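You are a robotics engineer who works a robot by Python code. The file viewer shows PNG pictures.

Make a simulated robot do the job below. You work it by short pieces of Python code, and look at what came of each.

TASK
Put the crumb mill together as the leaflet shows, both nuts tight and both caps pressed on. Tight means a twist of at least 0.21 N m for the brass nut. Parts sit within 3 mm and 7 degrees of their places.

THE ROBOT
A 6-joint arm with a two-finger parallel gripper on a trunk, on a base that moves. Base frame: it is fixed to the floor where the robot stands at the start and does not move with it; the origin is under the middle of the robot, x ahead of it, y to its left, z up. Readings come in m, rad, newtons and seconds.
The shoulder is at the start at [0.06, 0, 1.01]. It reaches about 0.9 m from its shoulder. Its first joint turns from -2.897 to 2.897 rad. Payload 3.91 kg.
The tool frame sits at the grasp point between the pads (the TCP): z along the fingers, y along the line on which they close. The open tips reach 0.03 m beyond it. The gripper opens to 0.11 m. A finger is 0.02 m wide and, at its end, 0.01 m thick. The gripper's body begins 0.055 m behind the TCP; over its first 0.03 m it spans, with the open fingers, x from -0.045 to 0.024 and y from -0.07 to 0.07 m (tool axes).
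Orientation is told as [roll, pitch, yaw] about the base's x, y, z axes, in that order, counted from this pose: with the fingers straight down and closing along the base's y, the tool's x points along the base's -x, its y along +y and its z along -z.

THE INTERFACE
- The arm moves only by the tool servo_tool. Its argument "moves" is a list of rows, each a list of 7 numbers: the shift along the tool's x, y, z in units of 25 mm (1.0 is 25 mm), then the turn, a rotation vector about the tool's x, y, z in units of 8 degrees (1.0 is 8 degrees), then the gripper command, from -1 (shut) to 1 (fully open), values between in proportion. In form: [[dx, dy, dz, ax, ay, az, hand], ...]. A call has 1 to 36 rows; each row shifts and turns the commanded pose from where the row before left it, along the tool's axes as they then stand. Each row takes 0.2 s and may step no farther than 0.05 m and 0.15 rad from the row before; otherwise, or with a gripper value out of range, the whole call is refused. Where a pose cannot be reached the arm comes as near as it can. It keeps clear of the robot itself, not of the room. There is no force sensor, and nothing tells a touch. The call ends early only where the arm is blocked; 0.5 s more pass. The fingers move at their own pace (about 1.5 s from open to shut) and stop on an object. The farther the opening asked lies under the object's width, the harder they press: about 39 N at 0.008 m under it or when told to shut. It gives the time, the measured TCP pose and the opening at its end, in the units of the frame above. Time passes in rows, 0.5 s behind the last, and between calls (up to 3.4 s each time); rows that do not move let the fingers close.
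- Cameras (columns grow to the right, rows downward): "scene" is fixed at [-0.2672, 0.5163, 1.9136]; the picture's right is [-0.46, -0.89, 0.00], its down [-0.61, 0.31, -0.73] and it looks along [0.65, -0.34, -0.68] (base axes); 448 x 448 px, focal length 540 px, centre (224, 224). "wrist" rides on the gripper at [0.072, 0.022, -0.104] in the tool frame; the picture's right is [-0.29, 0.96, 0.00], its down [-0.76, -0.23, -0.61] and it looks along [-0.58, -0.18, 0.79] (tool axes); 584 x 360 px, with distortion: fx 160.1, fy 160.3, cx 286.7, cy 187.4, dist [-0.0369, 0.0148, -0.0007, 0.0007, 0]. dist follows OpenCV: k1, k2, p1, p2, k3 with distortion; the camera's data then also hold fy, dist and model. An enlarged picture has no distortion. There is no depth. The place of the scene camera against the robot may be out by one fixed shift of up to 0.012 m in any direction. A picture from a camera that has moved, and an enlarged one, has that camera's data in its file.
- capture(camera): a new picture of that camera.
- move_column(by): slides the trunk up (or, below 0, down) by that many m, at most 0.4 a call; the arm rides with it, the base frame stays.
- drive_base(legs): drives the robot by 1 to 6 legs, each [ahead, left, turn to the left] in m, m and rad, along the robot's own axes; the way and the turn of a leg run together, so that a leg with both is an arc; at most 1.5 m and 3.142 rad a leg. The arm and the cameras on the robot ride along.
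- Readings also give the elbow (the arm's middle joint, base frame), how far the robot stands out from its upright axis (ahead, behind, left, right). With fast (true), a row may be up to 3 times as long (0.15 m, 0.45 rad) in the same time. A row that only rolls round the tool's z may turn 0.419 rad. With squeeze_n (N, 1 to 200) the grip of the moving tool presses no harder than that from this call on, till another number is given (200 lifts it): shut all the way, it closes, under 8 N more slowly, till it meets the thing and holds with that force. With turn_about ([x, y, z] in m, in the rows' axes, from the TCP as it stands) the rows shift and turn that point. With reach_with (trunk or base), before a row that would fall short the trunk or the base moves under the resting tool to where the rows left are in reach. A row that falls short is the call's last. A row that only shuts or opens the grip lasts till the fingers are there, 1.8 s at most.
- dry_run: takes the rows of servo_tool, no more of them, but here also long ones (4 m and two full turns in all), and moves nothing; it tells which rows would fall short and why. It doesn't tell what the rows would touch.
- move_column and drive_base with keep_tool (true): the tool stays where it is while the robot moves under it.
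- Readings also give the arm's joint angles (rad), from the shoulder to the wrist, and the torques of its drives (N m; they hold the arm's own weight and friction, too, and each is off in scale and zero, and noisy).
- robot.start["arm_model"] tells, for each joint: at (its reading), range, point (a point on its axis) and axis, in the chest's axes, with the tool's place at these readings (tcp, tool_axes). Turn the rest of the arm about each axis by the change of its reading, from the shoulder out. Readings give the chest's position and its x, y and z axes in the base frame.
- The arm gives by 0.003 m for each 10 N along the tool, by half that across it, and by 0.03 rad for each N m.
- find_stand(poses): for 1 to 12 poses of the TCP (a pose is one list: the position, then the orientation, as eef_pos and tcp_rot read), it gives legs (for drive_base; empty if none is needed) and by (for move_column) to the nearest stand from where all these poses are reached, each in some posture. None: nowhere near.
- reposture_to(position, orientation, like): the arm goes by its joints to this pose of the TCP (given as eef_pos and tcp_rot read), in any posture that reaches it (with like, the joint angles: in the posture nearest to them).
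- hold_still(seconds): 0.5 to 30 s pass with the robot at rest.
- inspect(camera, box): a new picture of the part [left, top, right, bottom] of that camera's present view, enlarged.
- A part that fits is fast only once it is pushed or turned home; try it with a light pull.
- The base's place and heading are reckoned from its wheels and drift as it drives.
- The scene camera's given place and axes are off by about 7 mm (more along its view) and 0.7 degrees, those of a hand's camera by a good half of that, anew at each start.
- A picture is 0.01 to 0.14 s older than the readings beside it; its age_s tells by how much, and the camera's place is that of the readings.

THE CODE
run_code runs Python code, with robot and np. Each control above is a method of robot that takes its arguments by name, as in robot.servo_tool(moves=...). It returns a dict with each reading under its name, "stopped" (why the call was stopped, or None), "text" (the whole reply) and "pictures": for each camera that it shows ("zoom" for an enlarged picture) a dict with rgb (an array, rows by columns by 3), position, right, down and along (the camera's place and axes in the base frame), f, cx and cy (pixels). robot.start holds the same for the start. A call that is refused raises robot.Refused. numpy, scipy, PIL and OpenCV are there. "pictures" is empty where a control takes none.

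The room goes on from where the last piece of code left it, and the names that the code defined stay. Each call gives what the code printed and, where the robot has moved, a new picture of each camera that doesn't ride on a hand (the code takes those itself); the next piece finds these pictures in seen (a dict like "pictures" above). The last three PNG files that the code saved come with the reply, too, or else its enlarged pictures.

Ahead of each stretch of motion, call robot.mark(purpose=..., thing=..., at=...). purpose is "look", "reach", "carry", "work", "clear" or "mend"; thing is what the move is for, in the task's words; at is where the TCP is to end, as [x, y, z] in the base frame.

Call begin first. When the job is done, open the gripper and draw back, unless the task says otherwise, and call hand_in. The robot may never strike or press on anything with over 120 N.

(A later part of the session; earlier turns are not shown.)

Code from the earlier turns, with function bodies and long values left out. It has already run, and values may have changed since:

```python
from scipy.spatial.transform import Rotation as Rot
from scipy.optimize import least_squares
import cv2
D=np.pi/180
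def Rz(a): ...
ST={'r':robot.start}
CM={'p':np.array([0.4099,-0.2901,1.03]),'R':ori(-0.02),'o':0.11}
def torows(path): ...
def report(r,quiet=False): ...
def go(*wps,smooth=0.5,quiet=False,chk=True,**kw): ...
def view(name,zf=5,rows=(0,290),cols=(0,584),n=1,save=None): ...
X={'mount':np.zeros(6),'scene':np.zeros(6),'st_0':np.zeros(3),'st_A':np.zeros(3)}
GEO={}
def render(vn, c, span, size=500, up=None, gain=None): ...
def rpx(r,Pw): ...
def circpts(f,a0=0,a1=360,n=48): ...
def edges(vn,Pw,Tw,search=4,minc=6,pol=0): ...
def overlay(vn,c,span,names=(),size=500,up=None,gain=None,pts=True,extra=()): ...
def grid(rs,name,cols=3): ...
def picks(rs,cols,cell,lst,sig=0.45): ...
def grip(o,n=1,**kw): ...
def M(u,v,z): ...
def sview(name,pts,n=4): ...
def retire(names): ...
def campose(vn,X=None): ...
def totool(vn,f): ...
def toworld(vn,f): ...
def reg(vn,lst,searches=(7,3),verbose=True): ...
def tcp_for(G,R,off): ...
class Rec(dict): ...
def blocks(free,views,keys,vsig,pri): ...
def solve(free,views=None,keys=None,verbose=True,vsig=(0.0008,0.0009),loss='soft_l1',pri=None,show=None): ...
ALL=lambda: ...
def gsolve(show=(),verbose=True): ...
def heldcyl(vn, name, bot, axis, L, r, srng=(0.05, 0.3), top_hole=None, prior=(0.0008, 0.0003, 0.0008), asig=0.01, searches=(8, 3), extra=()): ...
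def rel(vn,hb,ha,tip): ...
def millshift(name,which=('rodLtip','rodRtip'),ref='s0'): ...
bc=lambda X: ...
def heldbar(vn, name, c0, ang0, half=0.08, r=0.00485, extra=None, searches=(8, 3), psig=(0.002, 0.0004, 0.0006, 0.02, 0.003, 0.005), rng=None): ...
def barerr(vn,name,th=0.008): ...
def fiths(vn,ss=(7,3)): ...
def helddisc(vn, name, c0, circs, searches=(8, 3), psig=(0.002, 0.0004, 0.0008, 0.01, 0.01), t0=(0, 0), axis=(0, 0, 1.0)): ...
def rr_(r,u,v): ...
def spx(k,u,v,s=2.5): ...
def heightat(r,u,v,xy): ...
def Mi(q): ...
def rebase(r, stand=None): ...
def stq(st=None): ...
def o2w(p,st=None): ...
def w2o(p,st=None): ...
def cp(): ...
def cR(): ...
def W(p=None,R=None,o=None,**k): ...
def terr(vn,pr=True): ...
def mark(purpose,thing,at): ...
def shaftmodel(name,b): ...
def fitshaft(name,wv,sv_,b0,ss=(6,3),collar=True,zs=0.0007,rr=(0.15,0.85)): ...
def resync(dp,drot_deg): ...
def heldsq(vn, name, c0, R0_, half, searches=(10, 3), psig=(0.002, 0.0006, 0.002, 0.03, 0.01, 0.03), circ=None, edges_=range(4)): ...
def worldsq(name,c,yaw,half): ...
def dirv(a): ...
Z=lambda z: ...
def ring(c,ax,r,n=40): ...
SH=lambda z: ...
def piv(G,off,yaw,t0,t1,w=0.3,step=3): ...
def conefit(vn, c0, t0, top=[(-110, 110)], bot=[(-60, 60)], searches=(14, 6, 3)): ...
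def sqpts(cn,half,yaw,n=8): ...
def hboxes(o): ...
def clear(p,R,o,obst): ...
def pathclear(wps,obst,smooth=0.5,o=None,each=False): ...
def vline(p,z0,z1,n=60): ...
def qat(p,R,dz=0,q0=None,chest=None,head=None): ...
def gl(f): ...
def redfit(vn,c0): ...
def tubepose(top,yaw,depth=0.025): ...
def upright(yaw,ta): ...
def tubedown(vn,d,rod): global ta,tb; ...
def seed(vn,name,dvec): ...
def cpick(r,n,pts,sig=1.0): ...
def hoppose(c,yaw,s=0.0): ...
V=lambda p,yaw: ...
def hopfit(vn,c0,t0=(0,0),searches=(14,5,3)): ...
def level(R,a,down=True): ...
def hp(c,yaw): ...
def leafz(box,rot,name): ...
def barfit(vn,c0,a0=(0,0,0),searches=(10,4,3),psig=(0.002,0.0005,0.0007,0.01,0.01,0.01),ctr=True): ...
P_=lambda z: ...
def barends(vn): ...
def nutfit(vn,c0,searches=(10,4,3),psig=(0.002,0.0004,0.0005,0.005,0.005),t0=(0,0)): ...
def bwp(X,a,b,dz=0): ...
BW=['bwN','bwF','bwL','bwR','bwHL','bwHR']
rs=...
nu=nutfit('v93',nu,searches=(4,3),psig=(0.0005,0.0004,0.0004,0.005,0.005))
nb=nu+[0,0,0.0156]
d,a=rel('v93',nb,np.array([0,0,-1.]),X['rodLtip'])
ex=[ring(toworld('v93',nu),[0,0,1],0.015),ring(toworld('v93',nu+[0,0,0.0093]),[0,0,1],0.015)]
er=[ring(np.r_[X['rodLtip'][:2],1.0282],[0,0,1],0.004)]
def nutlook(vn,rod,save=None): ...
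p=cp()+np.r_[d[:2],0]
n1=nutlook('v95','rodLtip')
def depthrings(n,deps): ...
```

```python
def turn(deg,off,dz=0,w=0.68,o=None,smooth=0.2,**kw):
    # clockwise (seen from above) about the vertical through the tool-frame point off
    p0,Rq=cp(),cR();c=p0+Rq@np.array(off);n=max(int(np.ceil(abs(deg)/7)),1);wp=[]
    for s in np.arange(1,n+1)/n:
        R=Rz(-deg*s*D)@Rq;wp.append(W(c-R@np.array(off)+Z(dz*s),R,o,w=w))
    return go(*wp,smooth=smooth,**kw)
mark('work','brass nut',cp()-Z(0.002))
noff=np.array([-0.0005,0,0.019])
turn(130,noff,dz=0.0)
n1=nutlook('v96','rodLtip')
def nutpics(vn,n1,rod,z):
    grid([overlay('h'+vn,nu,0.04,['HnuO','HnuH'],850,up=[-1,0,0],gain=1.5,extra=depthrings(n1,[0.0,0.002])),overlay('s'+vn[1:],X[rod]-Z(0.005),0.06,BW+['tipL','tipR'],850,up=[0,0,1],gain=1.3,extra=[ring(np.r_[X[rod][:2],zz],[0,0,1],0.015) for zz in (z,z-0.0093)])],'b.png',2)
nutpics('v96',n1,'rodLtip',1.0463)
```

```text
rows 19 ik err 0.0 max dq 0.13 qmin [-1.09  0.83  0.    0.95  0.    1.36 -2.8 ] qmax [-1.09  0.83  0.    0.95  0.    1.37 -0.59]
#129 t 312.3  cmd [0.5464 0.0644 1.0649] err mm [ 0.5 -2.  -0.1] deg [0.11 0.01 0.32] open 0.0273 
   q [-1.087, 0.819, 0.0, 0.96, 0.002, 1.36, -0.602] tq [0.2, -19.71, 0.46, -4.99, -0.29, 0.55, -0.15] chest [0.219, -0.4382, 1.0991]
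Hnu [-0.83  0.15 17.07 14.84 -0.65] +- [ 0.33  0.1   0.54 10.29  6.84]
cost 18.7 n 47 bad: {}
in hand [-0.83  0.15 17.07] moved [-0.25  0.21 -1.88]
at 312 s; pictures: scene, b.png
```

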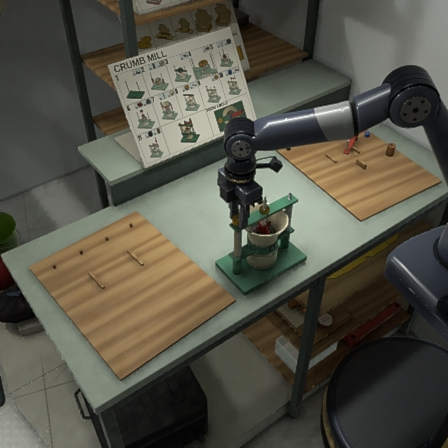

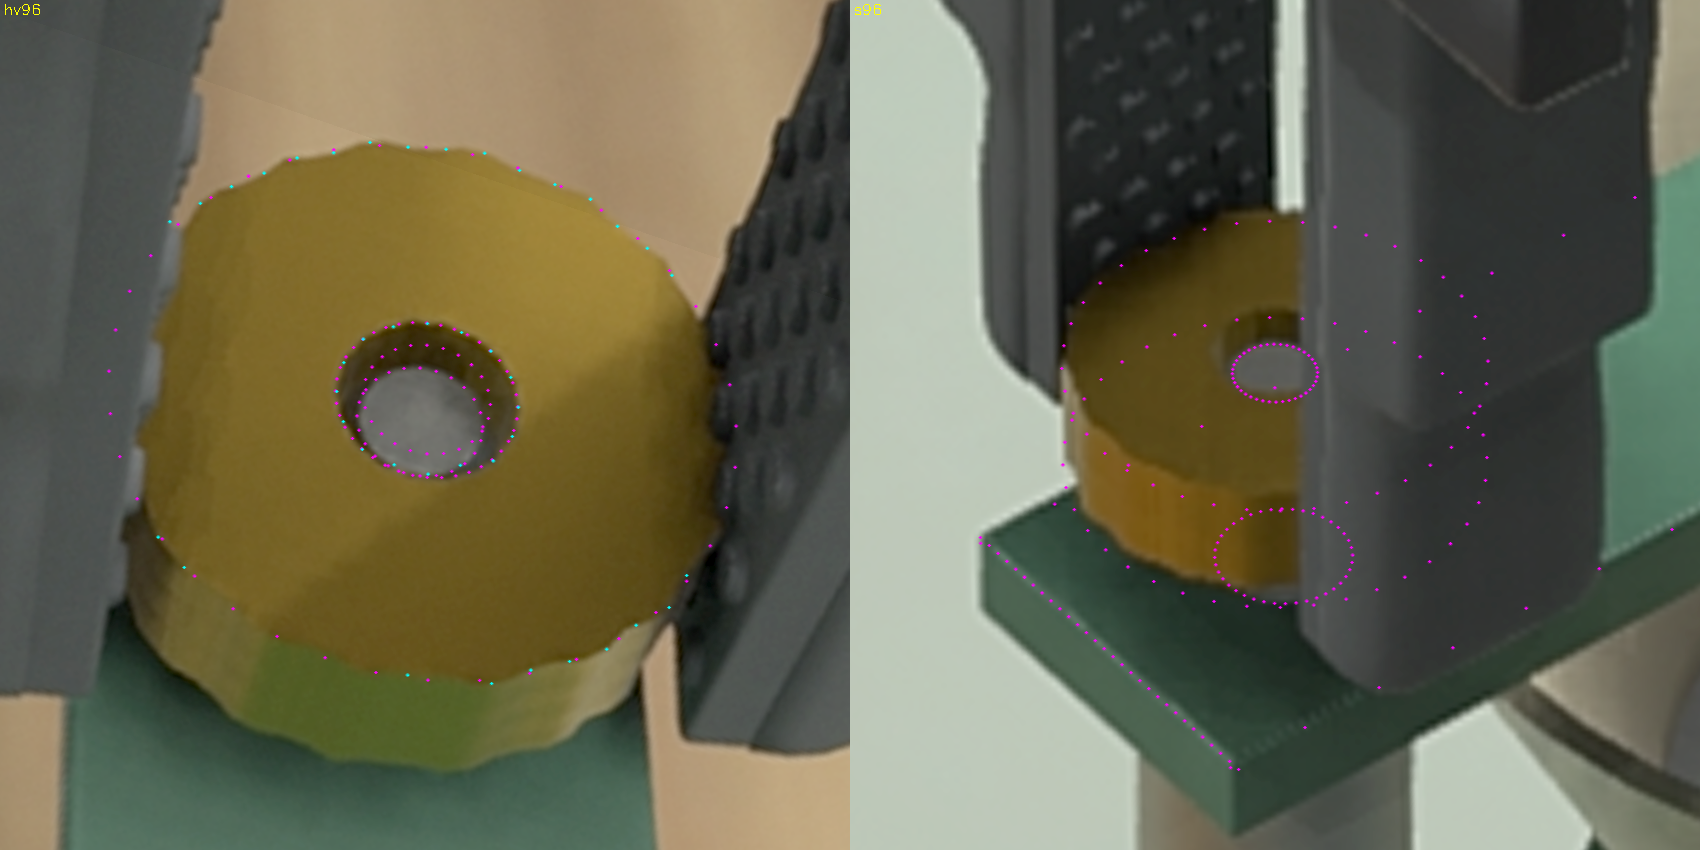

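```python
def knurl(vn,n,N=None,rngs=((120,240),(-60,60))):
    h='h'+vn;t,R=campose(h);A=[];Rr=[]
    for a0,a1 in rngs:
        Pw,Tw=circpts(np.r_[n,0.0148,0,0,1],a0,a1,n=90);dd,ff=edges(h,Pw,Tw,4,3,0)
        q=dd@R.T;q=t+q*((n[2]-t[2])/q[:,2])[:,None]-n;A+=list(np.arctan2(q[:,1],q[:,0]));Rr+=list(np.hypot(q[:,0],q[:,1]))
    A,Rr=np.array(A),np.array(Rr);out={}
    for k in ([N] if N else range(14,26)):
        Bm=np.c_[np.ones_like(A),np.cos(A),np.sin(A),np.cos(2*A),np.cos(k*A),np.sin(k*A)]
        s=least_squares(lambda x:(Bm@x-Rr)/1e-4,np.r_[0.0148,np.zeros(5)],loss='soft_l1',x_scale=1e-4).x
        out[k]=(round(np.hypot(s[4],s[5])*1000,3),round(np.arctan2(s[5],s[4])/k/D,2))
    return out
def tipdepth(vn,n):
    # height of the rod tip above the nut's top, from the tip's disc in the hand frame
    h='h'+vn;best=None
    return best
n92=nutfit('v92',np.array([-0.0007,0,0.0193]),searches=(3,));print(knurl('v92',n92))
for vn in ('v93','v94','v95','v96'):
    n=nutfit(vn,n1 if vn=='v96' else nu,searches=(4,3),psig=(0.0004,0.0004,0.002,0.002,0.002));k=knurl(vn,n);print(vn,max(k.items(),key=lambda t:t[1][0]))
```

```text
Hnu [-0.73 -0.09 19.28 -0.06  0.98] +- [0.19 0.07 0.3  4.33 4.51]
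cost 11.2 n 52 bad: {}
{14: (np.float64(0.111), np.float64(0.78)), 15: (np.float64(0.044), np.float64(-9.18)), 16: (np.float64(0.053), np.float64(5.82)), 17: (np.float64(0.053), np.float64(5.51)), 18: (np.float64(0.157), np.float64(8.6)), 19: (np.float64(0.062), np.float64(0.58)), 20: (np.float64(0.138), np.float64(8.34)), 21: (np.float64(0.059), np.float64(-2.68)), 22: (np.float64(0.032), np.float64(2.88)), 23: (np.float64(0.029), np.float64(-1.07)), 24: (np.float64(0.05), np.float64(3.29)), 25: (np.float64(0.051), np.float64(1.02))}
Hnu [-0.38 -0.01 18.64 -0.31  0.42] +- [0.2  0.07 0.32 2.   2.03]
cost 24.0 n 45 bad: {('hv93', 'HnuO1'): 2.1}
v93 (18, (np.float64(0.152), np.float64(9.25)))
Hnu [-0.46 -0.02 18.8  -0.02  0.53] +- [0.2  0.08 0.33 1.97 2.07]
cost 24.8 n 49 bad: {('hv94', 'HnuO0'): 1.8, ('hv94', 'HnuO1'): 1.7}
v94 (18, (np.float64(0.185), np.float64(8.79)))
Hnu [-0.17 -0.   18.87 -0.13  0.45] +- [0.21 0.07 0.34 1.98 2.04]
cost 26.5 n 51 bad: {('hv95', 'HnuO0'): 2.0, ('hv95', 'HnuO1'): 1.7}
v95 (18, (np.float64(0.18), np.float64(7.69)))
Hnu [-1.3   0.01 17.86  0.58 -0.27] +- [0.22 0.07 0.33 2.1  1.99]
cost 18.8 n 47 bad: {('hv96', 'HnuO1'): 1.5}
v96 (18, (np.float64(0.163), np.float64(-9.71)))
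at 312 s; pictures: none, as the robot has not moved
```

```python
turn(198,np.array([-0.0007,0,0.018]),dz=0.0,w=0.72)
n1=nutlook('v97','rodLtip');print(knurl('v97',n1,18))
nutpics('v97',n1,'rodLtip',1.0463)
```

```text
rows 26 ik err 0.0 max dq 0.14 qmin [-1.09  0.82  0.    0.95  0.    1.36 -0.52] qmax [-1.09  0.83  0.    0.95  0.    1.37  2.86]
#130 t 317.8  cmd [0.5464 0.0658 1.0649] err mm [-0.1 -0.2  0.5] deg [ 0.09 -0.14  0.14] open 0.0273 
   q [-1.089, 0.826, 0.0, 0.949, 0.0, 1.361, 2.864] tq [1.71, -19.74, 0.68, -5.33, -0.58, 0.56, -0.1] chest [0.2189, -0.438, 1.0991]
Hnu [-1.16  0.01 17.6   9.46  2.68] +- [0.39 0.11 0.61 9.95 7.32]
cost 23.7 n 51 bad: {('hv97', 'HnuH0'): 1.6}
in hand [-1.16  0.01 17.6 ] moved [-0.59  0.07 -1.36]
{18: (np.float64(0.156), np.float64(-9.35))}
at 318 s; pictures: scene, b.png
```

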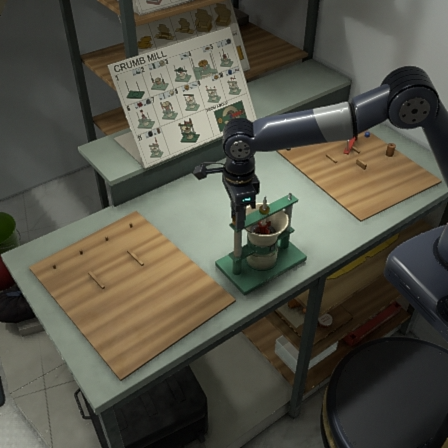

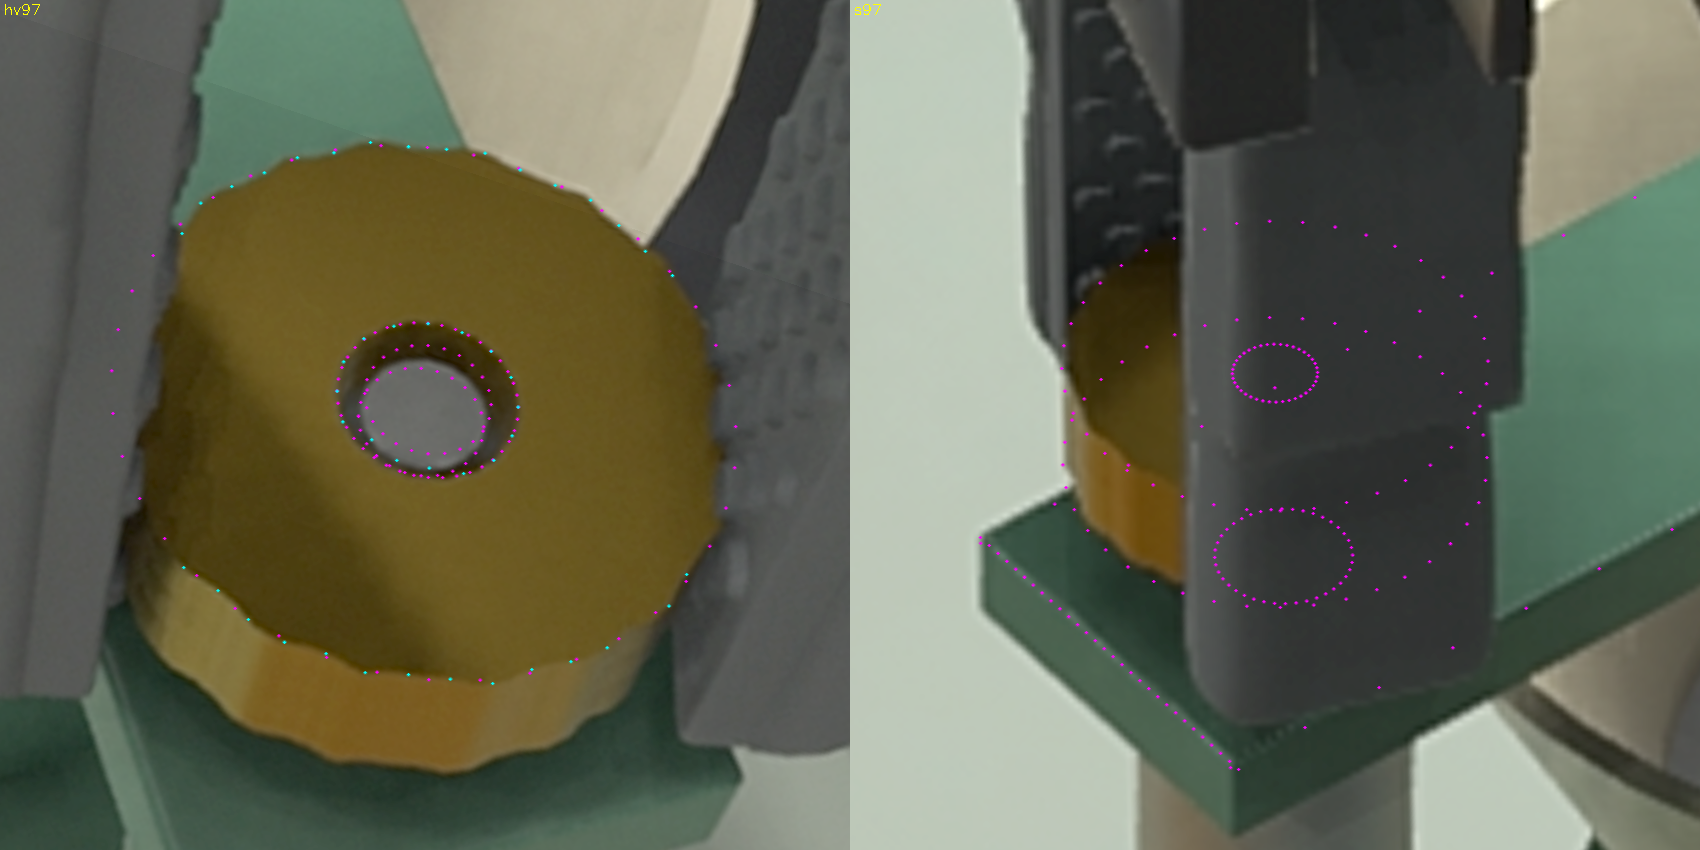

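```python
def roll(deg,rate=0.3,o=None,dp=(0,0,0),**kw):
    # pure roll about the tool's axis, clockwise from above for deg>0; a small world shift rides on the first row
    A=abs(deg)*D;ramp=[x for x in (0.1,0.22,0.34) if x<rate]
    while 2*sum(ramp)>A*0.8 and ramp: ramp.pop()
    n=int(np.ceil((A-2*sum(ramp))/rate-1e-9));st=ramp+[(A-2*sum(ramp))/n]*n+ramp[::-1]
    p=CM['p']+stq()[0].T@np.array(dp,float);R=CM['R'];path=[];o=CM['o'] if o is None else o
    for s in st:
        R=R@Rot.from_rotvec([0,0,np.sign(deg)*s]).as_matrix();path.append((p,R,o))
    q7=ST['r']['joint angles'][6]+deg*D;assert abs(q7)<2.95,q7
    rows=torows(path)
    for r_ in rows[1:]: r_[0]=r_[1]=r_[2]=0.0
    for r_ in rows: r_[3]=r_[4]=0.0
    r=robot.servo_tool(moves=rows,**kw);CM['p'],CM['R'],CM['o']=p.copy(),R.copy(),float(o);report(r)
    if r['stopped']: print(r['text']);raise RuntimeError('stopped')
    return r
grip(0.037)
view('v98');n1=nutfit('v98',n1+[0,0,-0.0008],searches=(10,4,3),psig=(0.002,0.002,0.0008,0.002,0.002));print(n1)
dp=cR()@np.r_[n1[:2],0];dp[2]=0;print(dp)
roll(-328,0.41,dp=dp*0.8)
view('v99');n1=nutfit('v99',np.r_[0,0,n1[2]],searches=(10,4,3),psig=(0.002,0.002,0.0008,0.002,0.002));print(n1,knurl('v99',n1,18))
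grid([overlay('hv99',nu,0.05,['HnuO','HnuH'],850,up=[-1,0,0],gain=1.5,extra=depthrings(n1,[0.0,0.002]))],'b.png',1)
```

```text
#131 t 318.3  cmd [0.5464 0.0658 1.0649] err mm [ 0.9 -2.4 -2.1] deg [-0.02 -0.11  0.08] open 0.0372 
   q [-1.089, 0.826, 0.0, 0.956, -0.002, 1.358, 2.862] tq [0.35, -21.38, 0.5, -7.82, -0.22, -0.05, -0.12] chest [0.219, -0.4383, 1.099]
Hnu [-0.01 -0.81 16.19  0.3  -0.02] +- [0.21 0.07 0.32 2.01 1.96]
cost 23.7 n 50 bad: {('hv98', 'HnuH0'): 1.7, ('hv98', 'HnuO1'): 1.5}
[-0.     -0.0008  0.0162]
[-0.0008  0.0001  0.    ]
#132 t 322.1  cmd [0.5458 0.0659 1.0649] err mm [ 0.8 -1.6 -2. ] deg [-0.4  -0.17 -0.  ] open 0.0372 
   q [-1.093, 0.826, 0.0, 0.951, -0.005, 1.365, -2.859] tq [1.01, -21.57, 0.53, -7.79, -0.22, 0.05, -0.14] chest [0.219, -0.4382, 1.099]
Hnu [ 0.09  0.27 16.81 -0.36 -0.42] +- [0.21 0.07 0.32 2.02 2.02]
cost 26.0 n 52 bad: {('hv99', 'HnuO0'): 1.6}
[0.0001 0.0003 0.0168] {18: (np.float64(0.176), np.float64(-1.85))}
at 322 s; pictures: scene, b.png
```

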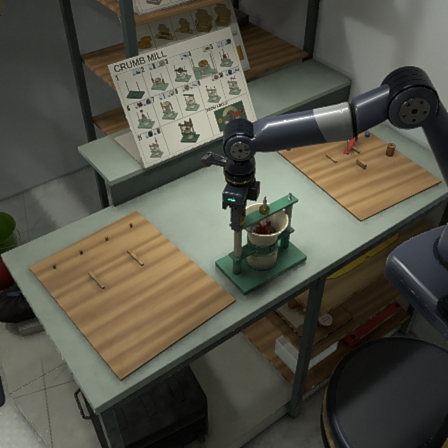

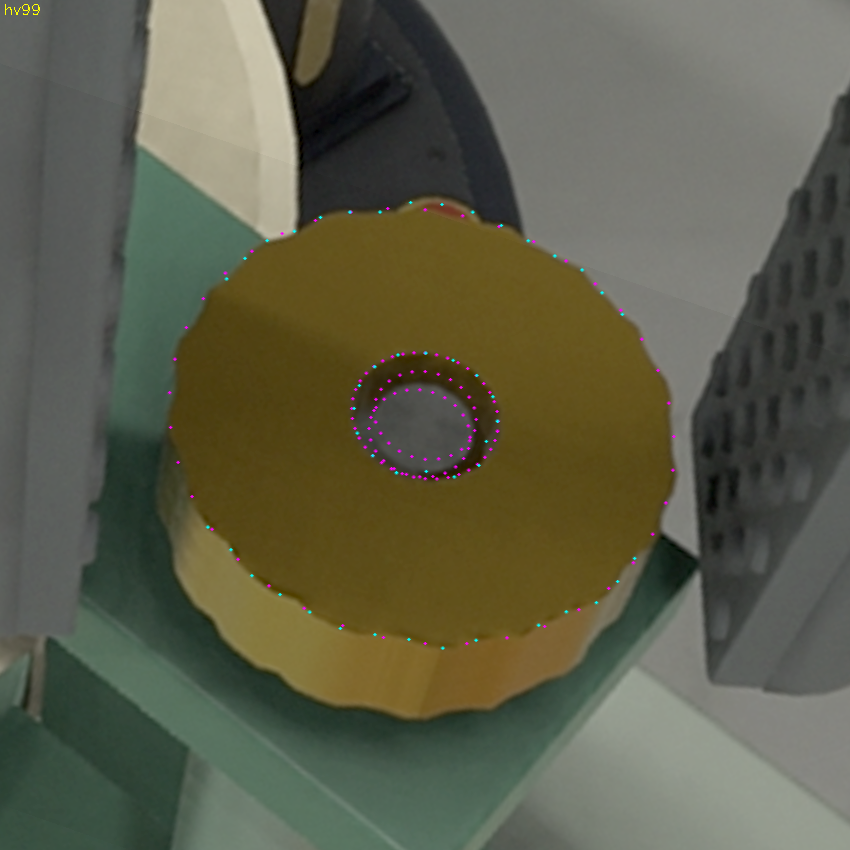

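```python
def tiph(vn,n):
    # rod tip's height above the nut's top, from the tip disc seen by the hand camera
    h='h'+vn;out=[]
    t,R=campose(h);im=None;best=(-1e9,None)
    for dz in np.arange(-0.004,0.004,0.0001):
        a=np.linspace(0,2*np.pi,60,endpoint=False);u=np.c_[np.cos(a),np.sin(a),0*a];c=n-[0,0,dz]
        if im is None: rr=render(h,n,0.02,500,[-1,0,0]);im=cv2.GaussianBlur(rr['rgb'].astype(np.float32),(0,0),1.5)
        def smp(r_):
            q=rpx(rr,c+r_*u)-.5;return cv2.remap(im,q[:,0].astype(np.float32)[None],q[:,1].astype(np.float32)[None],cv2.INTER_LINEAR)[0]
        s=np.abs(smp(0.0027)-smp(0.0033)).sum(1);s=np.sort(s)[5:45].mean()
        if s>best[0]: best=(s,dz)
    return round(best[1]*1000,2)
def nutstate(vn,rod=None):
    global n1
    view(vn,rows=(110,230),cols=(230,350))
    n1=nutfit(vn,n1,searches=(10,4,3),psig=(0.001,0.0005,0.001,0.002,0.002));k=knurl(vn,n1,18)[18]
    r=ST['r'];print('>>',vn,'nut',(n1*1000).round(2),'knurl',k,'tip above nut',tiph(vn,n1),'J7',r['joint angles'][6],'tq7',r['joint torques'][6],'open',r['opening'])
print(tiph('v99',n1))
grip(0.021,squeeze_n=22)
roll(328,0.3)
nutstate('v100');ms=millshift('s100',which=('rodRtip',),ref='s93')
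grid([overlay('hv100',nu,0.05,['HnuO','HnuH'],850,up=[-1,0,0],gain=1.5,extra=depthrings(n1,[0.0]))],'b.png',1)
```

```text
-1.3
#133 t 323.3  cmd [0.5458 0.0659 1.0649] err mm [ 1.2 -1.6 -2.4] deg [-0.08 -0.   -0.  ] open 0.0286 
   q [-1.089, 0.827, 0.0, 0.953, 0.0, 1.363, -2.859] tq [-0.18, -21.88, 0.34, -7.65, -0.08, -0.09, -0.12] chest [0.2191, -0.4383, 1.099]
#134 t 327.9  cmd [0.5458 0.0659 1.0649] err mm [-0.3 -2.  -2.2] deg [-0.14  0.15 -0.38] open 0.0273 
   q [-1.089, 0.826, 0.0, 0.955, 0.002, 1.36, 2.868] tq [-0.03, -24.13, 0.51, -7.35, -0.22, 0.54, -0.1] chest [0.2193, -0.4378, 1.099]
Hnu [-0.61 -0.11 17.07  0.36 -0.08] +- [0.19 0.07 0.3  2.02 1.96]
cost 15.8 n 52 bad: {}
>> v100 nut [-0.61 -0.11 17.07] knurl (np.float64(0.164), np.float64(5.64)) tip above nut -0.1 J7 2.868 tq7 -0.1 open 0.0273
rodRtip no match
at 328 s; pictures: scene, b.png
```

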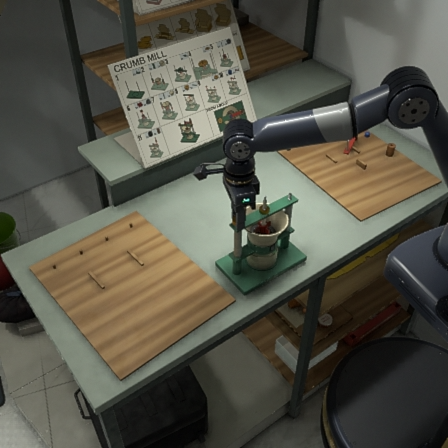

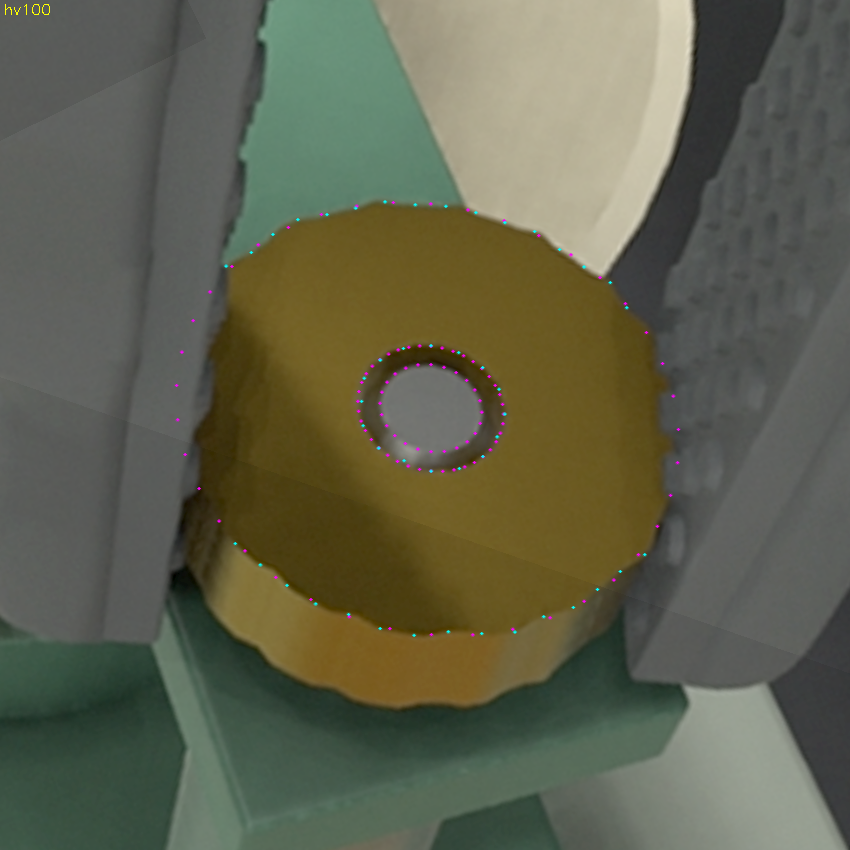

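```python
grip(0.037);roll(-328,0.41);grip(0.021,squeeze_n=22)
nutstate('v101')
roll(328,0.3)
nutstate('v102');sview('s102',[X['rodRtip']-Z(0.01),X['rodLtip']-Z(0.01)])
grid([overlay('hv102',nu,0.05,['HnuO','HnuH'],600,up=[-1,0,0],gain=1.5,extra=depthrings(n1,[0.0])),overlay('s102',X['rodLtip']-Z(0.01),0.06,BW+['tipL'],600,up=[0,0,1],gain=1.3),overlay('s102',X['rodRtip']-Z(0.01),0.06,BW+['tipR'],600,up=[0,0,1],gain=1.3)],'b.png',3)
```

```text
#135 t 328.5  cmd [0.5458 0.0659 1.0649] err mm [-1.4 -1.9 -0.9] deg [-0.14  0.15 -0.49] open 0.0372 
   q [-1.089, 0.824, 0.0, 0.955, 0.002, 1.363, 2.871] tq [0.21, -21.04, 0.52, -7.83, -0.31, 0.14, -0.19] chest [0.219, -0.4383, 1.0991]
#136 t 332.3  cmd [0.5458 0.0659 1.0649] err mm [ 0.5 -1.3 -1.9] deg [-0.44 -0.13 -0.12] open 0.0372 
   q [-1.093, 0.827, 0.0, 0.949, -0.005, 1.367, -2.855] tq [-0.21, -21.09, 0.56, -7.71, -0.29, 0.12, -0.13] chest [0.219, -0.4383, 1.099]
#137 t 333.2  cmd [0.5458 0.0659 1.0649] err mm [ 1.3 -1.7 -1.7] deg [-0.36 -0.21 -0.06] open 0.0289 
   q [-1.091, 0.827, 0.0, 0.951, -0.005, 1.367, -2.857] tq [0.0, -22.1, 0.81, -6.48, -0.2, 0.63, -0.15] chest [0.2192, -0.438, 1.099]
Hnu [-0.3  -0.06 17.71 -0.1  -0.26] +- [0.2  0.07 0.32 1.98 1.99]
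cost 23.1 n 53 bad: {('hv101', 'HnuO0'): 1.6}
>> v101 nut [-0.3  -0.06 17.71] knurl (np.float64(0.153), np.float64(-5.12)) tip above nut -0.2 J7 -2.857 tq7 -0.15 open 0.0289
#138 t 337.8  cmd [0.5458 0.0659 1.0649] err mm [ 0.9 -2.8 -2.6] deg [-0.16  0.09 -0.38] open 0.0272 
   q [-1.089, 0.827, 0.0, 0.955, 0.002, 1.363, 2.871] tq [0.47, -22.6, 0.29, -9.46, -0.11, -0.58, -0.05] chest [0.219, -0.4385, 1.099]
Hnu [ 0.7  -0.23 18.21  0.07 -0.01] +- [0.19 0.07 0.3  1.97 1.96]
cost 19.8 n 52 bad: {('hv102', 'HnuH0'): 1.5}
>> v102 nut [ 0.7  -0.23 18.21] knurl (np.float64(0.14), np.float64(2.63)) tip above nut 1.0 J7 2.871 tq7 -0.05 open 0.0272
at 338 s; pictures: scene, b.png
```

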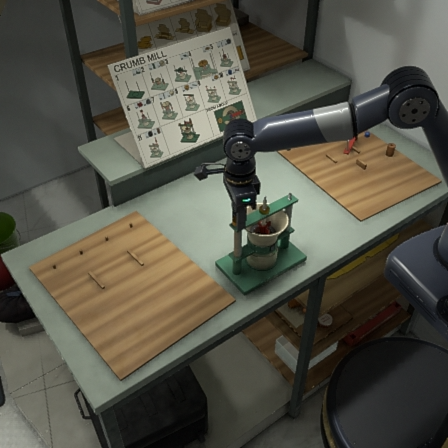

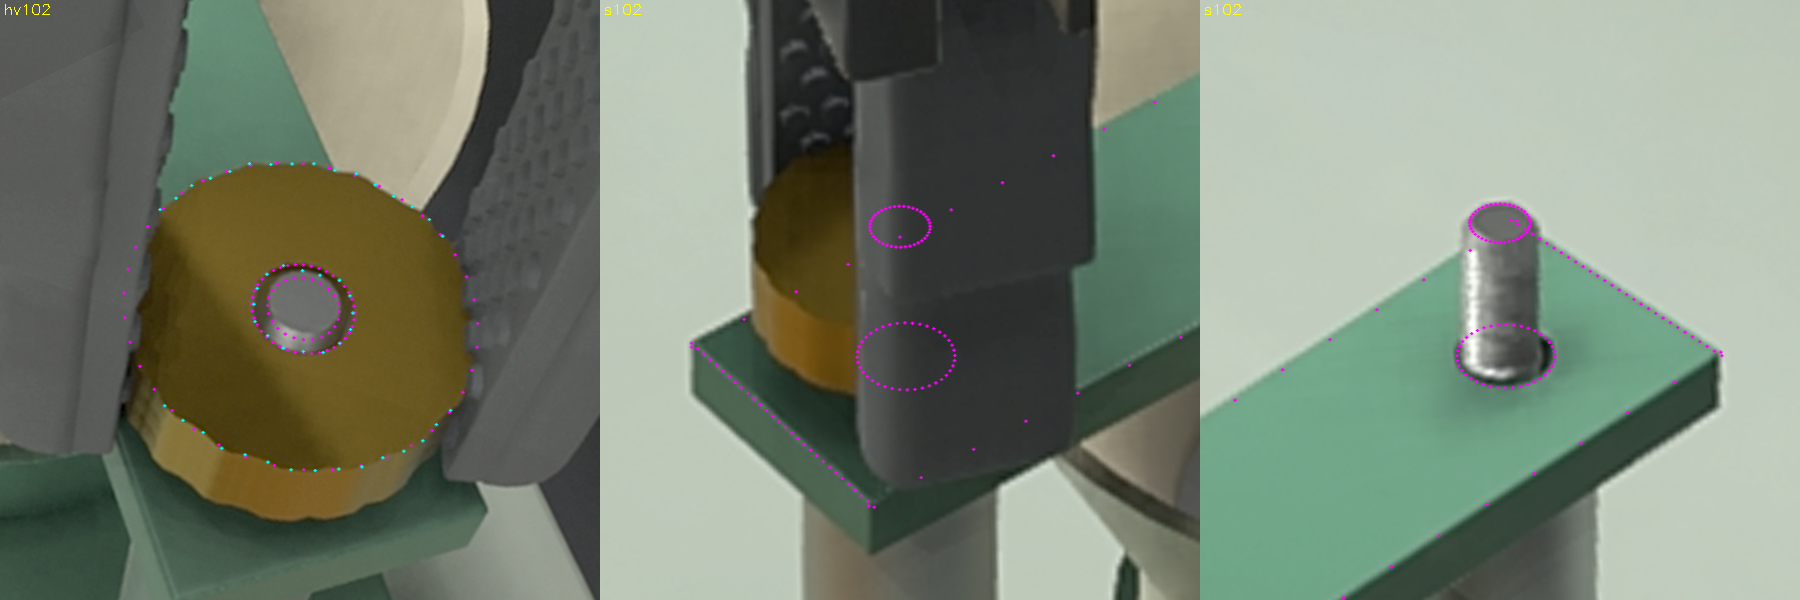

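```python
grip(0.037);roll(-328,0.41,dp=(0,0,-0.0008));grip(0.021,squeeze_n=12)
nutstate('v103')
roll(110,0.22)
nutstate('v104')
```

```text
#139 t 338.7  cmd [0.5458 0.0659 1.0649] err mm [ 0.9 -2.4 -1.3] deg [-0.19  0.22 -0.32] open 0.0372 
   q [-1.089, 0.827, 0.0, 0.951, 0.0, 1.367, 2.868] tq [0.46, -21.14, 0.24, -8.1, -0.25, 0.1, -0.18] chest [0.219, -0.4382, 1.099]
#140 t 342.4  cmd [0.5458 0.0659 1.0641] err mm [ 0.3 -1.9 -2.4] deg [-0.4  -0.17  0.11] open 0.0372 
   q [-1.093, 0.829, 0.0, 0.949, -0.005, 1.367, -2.855] tq [0.23, -22.0, 0.13, -7.38, -0.22, 0.05, -0.12] chest [0.219, -0.4383, 1.099]
#141 t 343.4  cmd [0.5458 0.0659 1.0641] err mm [ 1.  -3.1 -2.1] deg [-0.24 -0.17 -0.12] open 0.0291 
   q [-1.093, 0.827, 0.0, 0.955, -0.005, 1.361, -2.857] tq [0.21, -21.63, 0.55, -7.59, -0.07, -0.1, -0.14] chest [0.2191, -0.4383, 1.099]
Hnu [ 0.16 -0.15 17.91 -0.05  0.11] +- [0.2  0.08 0.32 1.97 1.97]
cost 30.3 n 52 bad: {('hv103', 'HnuH0'): 1.5, ('hv103', 'HnuO0'): 1.7, ('hv103', 'HnuO1'): 1.6}
>> v103 nut [ 0.16 -0.15 17.91] knurl (np.float64(0.164), np.float64(-9.68)) tip above nut 0.9 J7 -2.857 tq7 -0.14 open 0.0291
#142 t 345.8  cmd [0.5458 0.0659 1.0641] err mm [ 1.2 -2.7 -2.2] deg [-0.02  0.18 -0.6 ] open 0.0271 
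   q [-1.089, 0.827, 0.0, 0.955, 0.002, 1.361, -0.932] tq [0.47, -22.03, 0.43, -6.94, -0.1, 0.65, -0.11] chest [0.2192, -0.438, 1.099]
Hnu [ 0.26 -0.18 18.1   0.1  -0.14] +- [0.19 0.07 0.3  1.97 1.97]
cost 25.7 n 50 bad: {('hv104', 'HnuH0'): 1.8, ('hv104', 'HnuO1'): 1.5}
>> v104 nut [ 0.26 -0.18 18.1 ] knurl (np.float64(0.142), np.float64(-3.22)) tip above nut 1.3 J7 -0.932 tq7 -0.11 open 0.0271
at 346 s; pictures: scene, 3934_zoom.png, 3935_zoom.png, 3936_zoom.png
```

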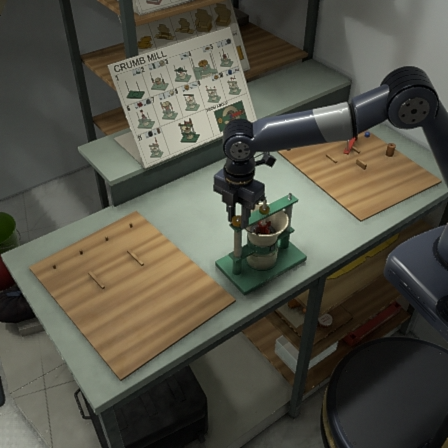

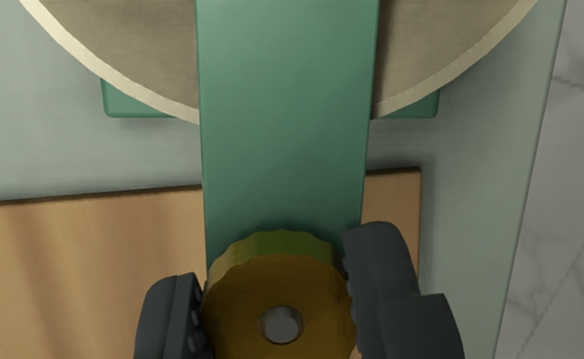

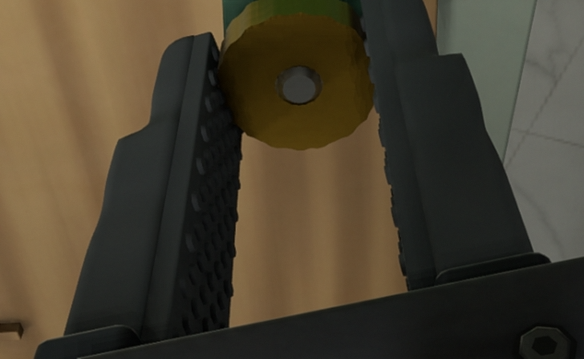

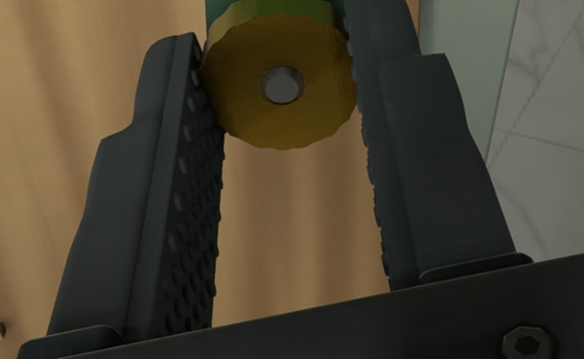

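```python
for i in range(3):
    roll(70,0.2);nutstate('v%d'%(105+i))
    if ST['r']['joint torques'][6]>0.02: break
sview('s107',[X['rodRtip']-Z(0.01),X['rodLtip']-Z(0.01)]);vn='v%d'%(105+i)
grid([overlay('h'+vn,nu,0.05,['HnuO','HnuH'],600,up=[-1,0,0],gain=1.5,extra=depthrings(n1,[0.0])),overlay('s107',X['rodLtip']-Z(0.01),0.06,BW+['tipL'],600,up=[0,0,1],gain=1.3),overlay('s107',X['rodRtip']-Z(0.01),0.06,BW+['tipR'],600,up=[0,0,1],gain=1.3)],'b.png',3)
```

```text
#143 t 347.7  cmd [0.5458 0.0659 1.0641] err mm [ 1.4 -2.8 -2.4] deg [-0.28 -0.04 -0.38] open 0.0271 
   q [-1.091, 0.827, 0.0, 0.953, -0.002, 1.361, 0.29] tq [-0.17, -21.58, 0.51, -8.36, -0.17, 0.13, -0.13] chest [0.2191, -0.4383, 1.099]
Hnu [ 0.23 -0.13 18.18  0.09  0.32] +- [0.19 0.07 0.3  1.97 2.  ]
cost 20.7 n 53 bad: {}
>> v105 nut [ 0.23 -0.13 18.18] knurl (np.float64(0.144), np.float64(-3.08)) tip above nut 1.5 J7 0.29 tq7 -0.13 open 0.0271
#144 t 349.6  cmd [0.5458 0.0659 1.0641] err mm [ 0.2 -1.7 -3.1] deg [-0.21  0.22 -0.68] open 0.0271 
   q [-1.089, 0.829, 0.0, 0.951, 0.002, 1.363, 1.511] tq [0.01, -22.09, 0.28, -8.65, 0.0, -0.03, -0.18] chest [0.219, -0.4384, 1.099]
Hnu [ 0.11 -0.17 18.3   0.27  0.25] +- [0.2  0.07 0.32 2.   1.98]
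cost 23.8 n 52 bad: {('hv106', 'HnuO1'): 1.7}
>> v106 nut [ 0.11 -0.17 18.3 ] knurl (np.float64(0.137), np.float64(-3.01)) tip above nut 1.6 J7 1.511 tq7 -0.18 open 0.0271
#145 t 351.5  cmd [0.5458 0.0659 1.0641] err mm [-0.1 -1.7 -3.3] deg [-0.29  0.02 -0.58] open 0.0271 
   q [-1.091, 0.829, 0.0, 0.953, -0.002, 1.363, 2.735] tq [0.2, -22.16, 0.53, -8.06, -0.04, -0.22, -0.14] chest [0.2191, -0.4383, 1.099]
Hnu [-0.04 -0.21 18.54  0.22  0.59] +- [0.21 0.07 0.32 1.99 2.08]
cost 20.3 n 46 bad: {('hv107', 'HnuH0'): 1.5, ('hv107', 'HnuO1'): 1.6}
>> v107 nut [-0.04 -0.21 18.54] knurl (np.float64(0.154), np.float64(-3.51)) tip above nut 1.9 J7 2.735 tq7 -0.14 open 0.0271
at 351 s; pictures: scene, b.png
```

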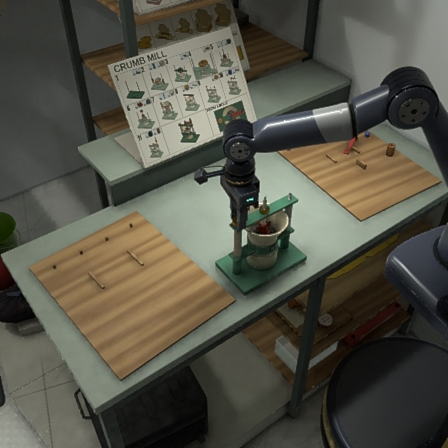

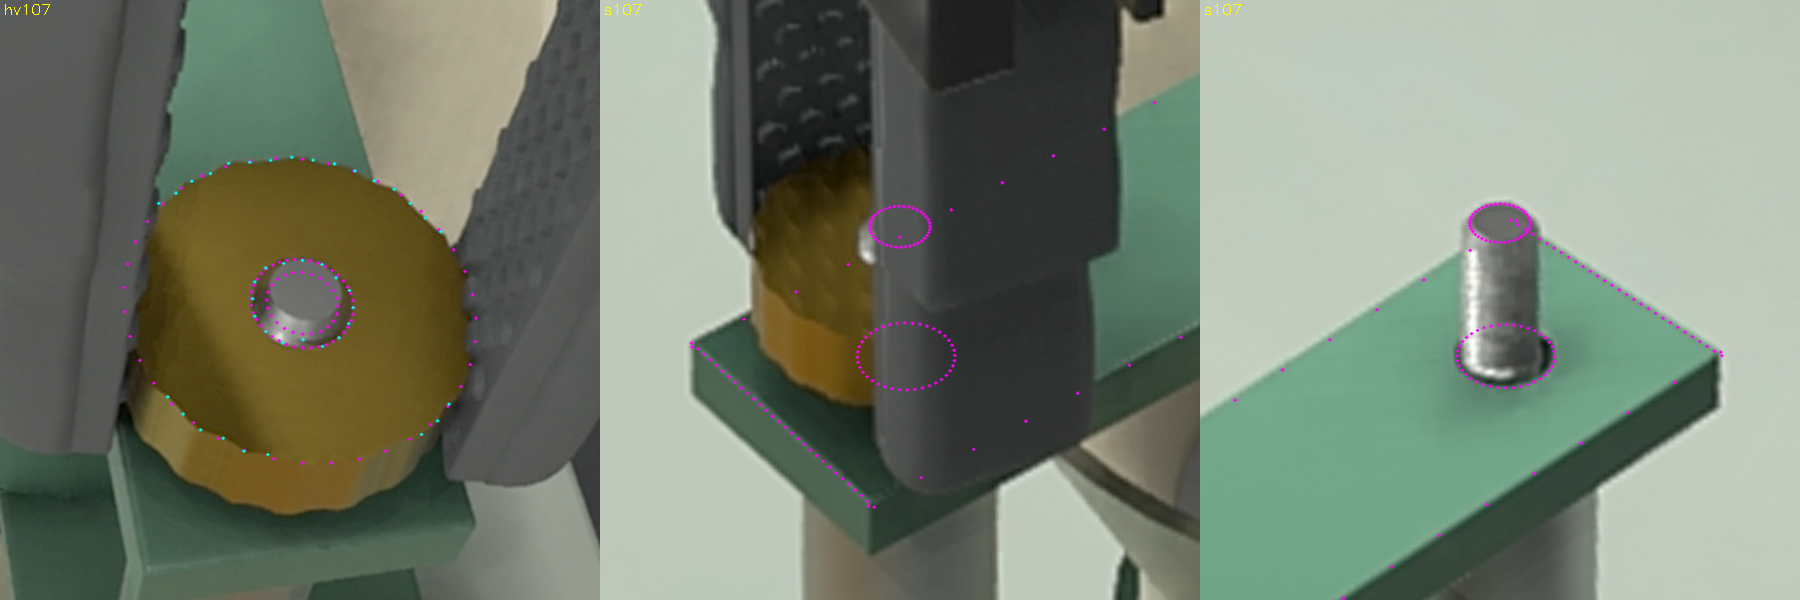

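```python
grip(0.037);roll(-315,0.41,dp=(0,0,-0.0004));grip(0.021,squeeze_n=12)
nutstate('v108');k0=knurl('v108',n1,18)[18][1]
for i in range(2):
    roll(80,0.2);vn='v%d'%(109+i);nutstate(vn)
    if ST['r']['joint torques'][6]>0.0 or ST['r']['opening']>0.0277: break
sview('s110',[X['rodRtip']-Z(0.01),X['rodLtip']-Z(0.01)])
grid([overlay('h'+vn,nu,0.05,['HnuO','HnuH'],600,up=[-1,0,0],gain=1.5,extra=depthrings(n1,[0.0])),overlay('s110',X['rodLtip']-Z(0.01),0.06,BW+['tipL'],600,up=[0,0,1],gain=1.3),overlay('s110',X['rodRtip']-Z(0.01),0.06,BW+['tipR'],600,up=[0,0,1],gain=1.3)],'b.png',3)
```

```text
#146 t 352.3  cmd [0.5458 0.0659 1.0641] err mm [ 0.9 -0.7 -1.3] deg [-0.29  0.02 -0.58] open 0.0376 
   q [-1.091, 0.831, 0.0, 0.948, -0.002, 1.367, 2.735] tq [0.22, -21.25, 0.34, -7.82, -0.24, 0.14, -0.13] chest [0.219, -0.4382, 1.099]
#147 t 356.0  cmd [0.5458 0.0659 1.0637] err mm [ 0.1 -2.3 -2.1] deg [-0.37 -0.01 -0.16] open 0.0376 
   q [-1.091, 0.827, 0.0, 0.955, -0.003, 1.361, -2.768] tq [0.69, -21.32, 0.72, -7.33, -0.2, 0.02, -0.08] chest [0.219, -0.4383, 1.099]
#148 t 357.2  cmd [0.5458 0.0659 1.0637] err mm [ 0.2 -1.9 -2.5] deg [-0.29 -0.1  -0.16] open 0.0274 
   q [-1.091, 0.827, 0.0, 0.955, -0.003, 1.36, -2.766] tq [0.24, -22.74, 0.72, -7.19, -0.13, -0.19, -0.14] chest [0.2191, -0.4383, 1.099]
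Hnu [-0.36 -0.22 18.8  -0.13 -0.07] +- [0.2  0.07 0.32 1.98 1.97]
cost 34.8 n 49 bad: {('hv108', 'HnuH0'): 2.4, ('hv108', 'HnuO0'): 1.6}
>> v108 nut [-0.36 -0.22 18.8 ] knurl (np.float64(0.15), np.float64(-7.99)) tip above nut 1.8 J7 -2.766 tq7 -0.14 open 0.0274
#149 t 359.2  cmd [0.5458 0.0659 1.0637] err mm [ 0.8 -1.  -2.8] deg [-0.17  0.43 -0.44] open 0.0274 
   q [-1.089, 0.831, 0.0, 0.951, 0.003, 1.363, -1.372] tq [-0.24, -22.14, 0.58, -8.18, -0.08, -0.19, -0.13] chest [0.2191, -0.4383, 1.099]
Hnu [-0.21 -0.12 18.58 -0.04 -0.18] +- [0.19 0.07 0.31 1.97 1.98]
cost 24.6 n 51 bad: {('hv109', 'HnuH0'): 1.7}
>> v109 nut [-0.21 -0.12 18.58] knurl (np.float64(0.168), np.float64(-8.45)) tip above nut 2.2 J7 -1.372 tq7 -0.13 open 0.0274
#150 t 361.6  cmd [0.5458 0.0659 1.0637] err mm [ 1.  -0.9 -2.9] deg [-0.41 -0.03 -0.14] open 0.0274 
   q [-1.091, 0.829, 0.0, 0.953, -0.003, 1.363, 0.023] tq [0.26, -25.01, 0.66, -10.4, -0.13, 0.03, -0.19] chest [0.2192, -0.4381, 1.099]
Hnu [ 0.27 -0.09 18.02  0.08  0.42] +- [0.19 0.06 0.3  1.97 2.02]
cost 14.7 n 53 bad: {}
>> v110 nut [ 0.27 -0.09 18.02] knurl (np.float64(0.16), np.float64(-9.08)) tip above nut 2.2 J7 0.023 tq7 -0.19 open 0.0274
at 362 s; pictures: scene, b.png
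```

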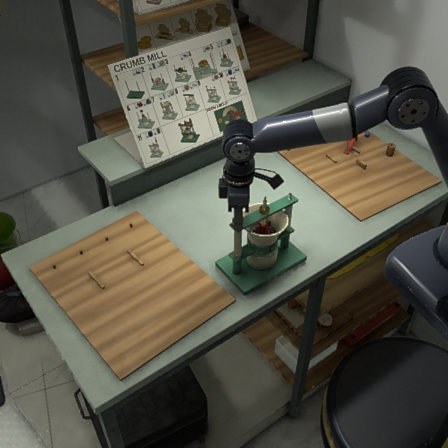

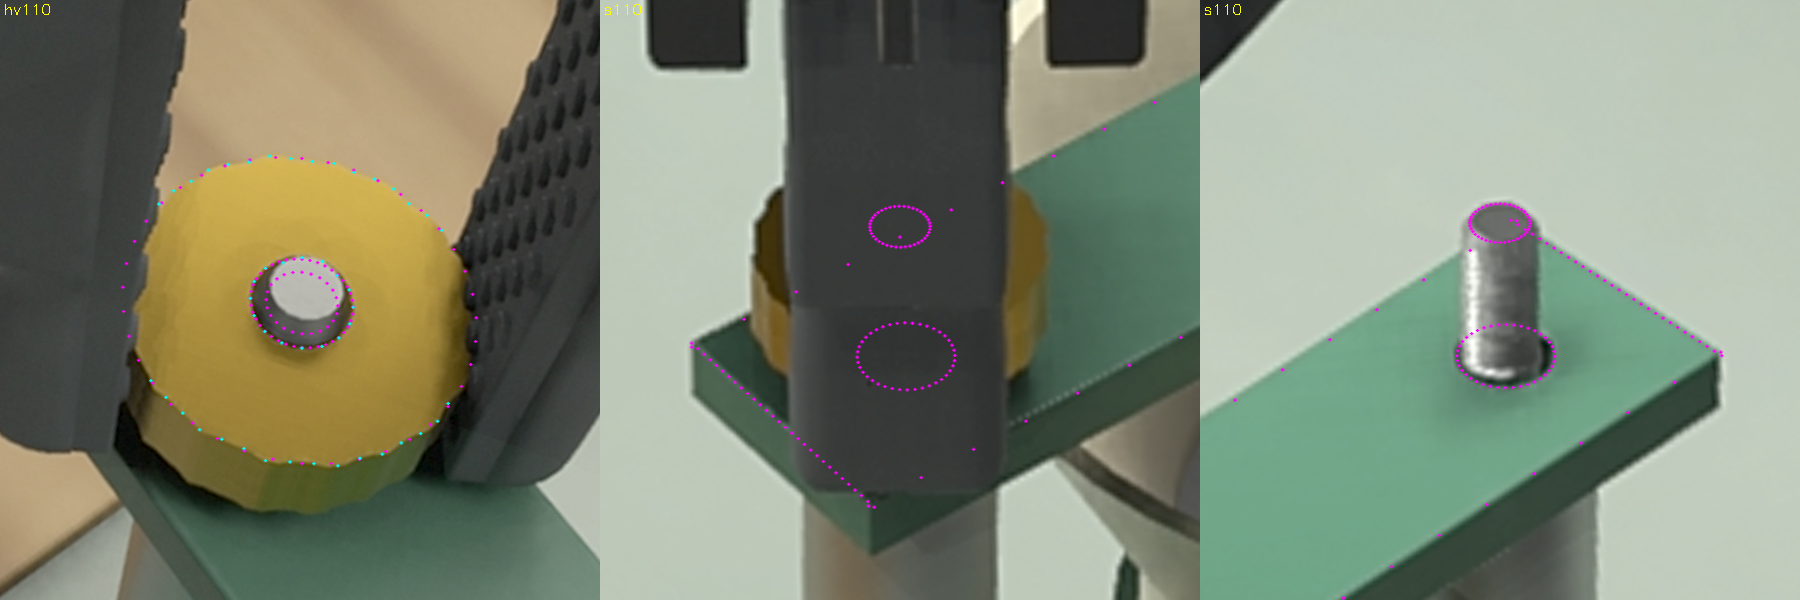

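```python
for i in range(3):
    roll(52,0.2,dp=(0,0,-0.0002));vn='v%d'%(111+i);nutstate(vn)
    if ST['r']['joint torques'][6]>-0.03 or ST['r']['opening']>0.0277: break
sview('s113',[X['rodRtip']-Z(0.01),X['rodLtip']-Z(0.01)])
grid([overlay('h'+vn,nu,0.05,['HnuO','HnuH'],600,up=[-1,0,0],gain=1.5,extra=depthrings(n1,[0.0])),overlay('s113',X['rodLtip']-Z(0.01),0.06,BW+['tipL'],600,up=[0,0,1],gain=1.3),overlay('s113',X['rodRtip']-Z(0.01),0.06,BW+['tipR'],600,up=[0,0,1],gain=1.3)],'b.png',3)
```

```text
#151 t 363.1  cmd [0.5458 0.0659 1.0635] err mm [ 1.  -1.1 -2.6] deg [-0.31 -0.22 -0.05] open 0.0274 
   q [-1.091, 0.827, 0.0, 0.956, -0.003, 1.36, 0.929] tq [0.83, -25.71, 0.52, -8.71, -0.11, 0.59, -0.08] chest [0.2193, -0.4379, 1.099]
Hnu [-0.22 -0.27 18.83  0.47  0.61] +- [0.2  0.07 0.31 2.06 2.09]
cost 31.6 n 51 bad: {('hv111', 'HnuH0'): 2.1}
>> v111 nut [-0.22 -0.27 18.83] knurl (np.float64(0.156), np.float64(-9.62)) tip above nut 2.4 J7 0.929 tq7 -0.08 open 0.0274
#152 t 364.7  cmd [0.5458 0.0659 1.0633] err mm [ 0.9 -1.3 -2.2] deg [-0.08 -0.16 -0.13] open 0.0275 
   q [-1.091, 0.826, 0.0, 0.96, -0.003, 1.354, 1.836] tq [0.19, -23.69, 0.5, -8.51, -0.13, -0.07, 0.1] chest [0.2191, -0.4383, 1.0991]
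Hnu [-0.09 -0.16 18.97  0.26  0.08] +- [0.19 0.07 0.31 1.99 1.96]
cost 17.9 n 52 bad: {}
>> v112 nut [-0.09 -0.16 18.97] knurl (np.float64(0.155), np.float64(9.58)) tip above nut 2.5 J7 1.836 tq7 0.1 open 0.0275
at 365 s; pictures: scene, b.png
```

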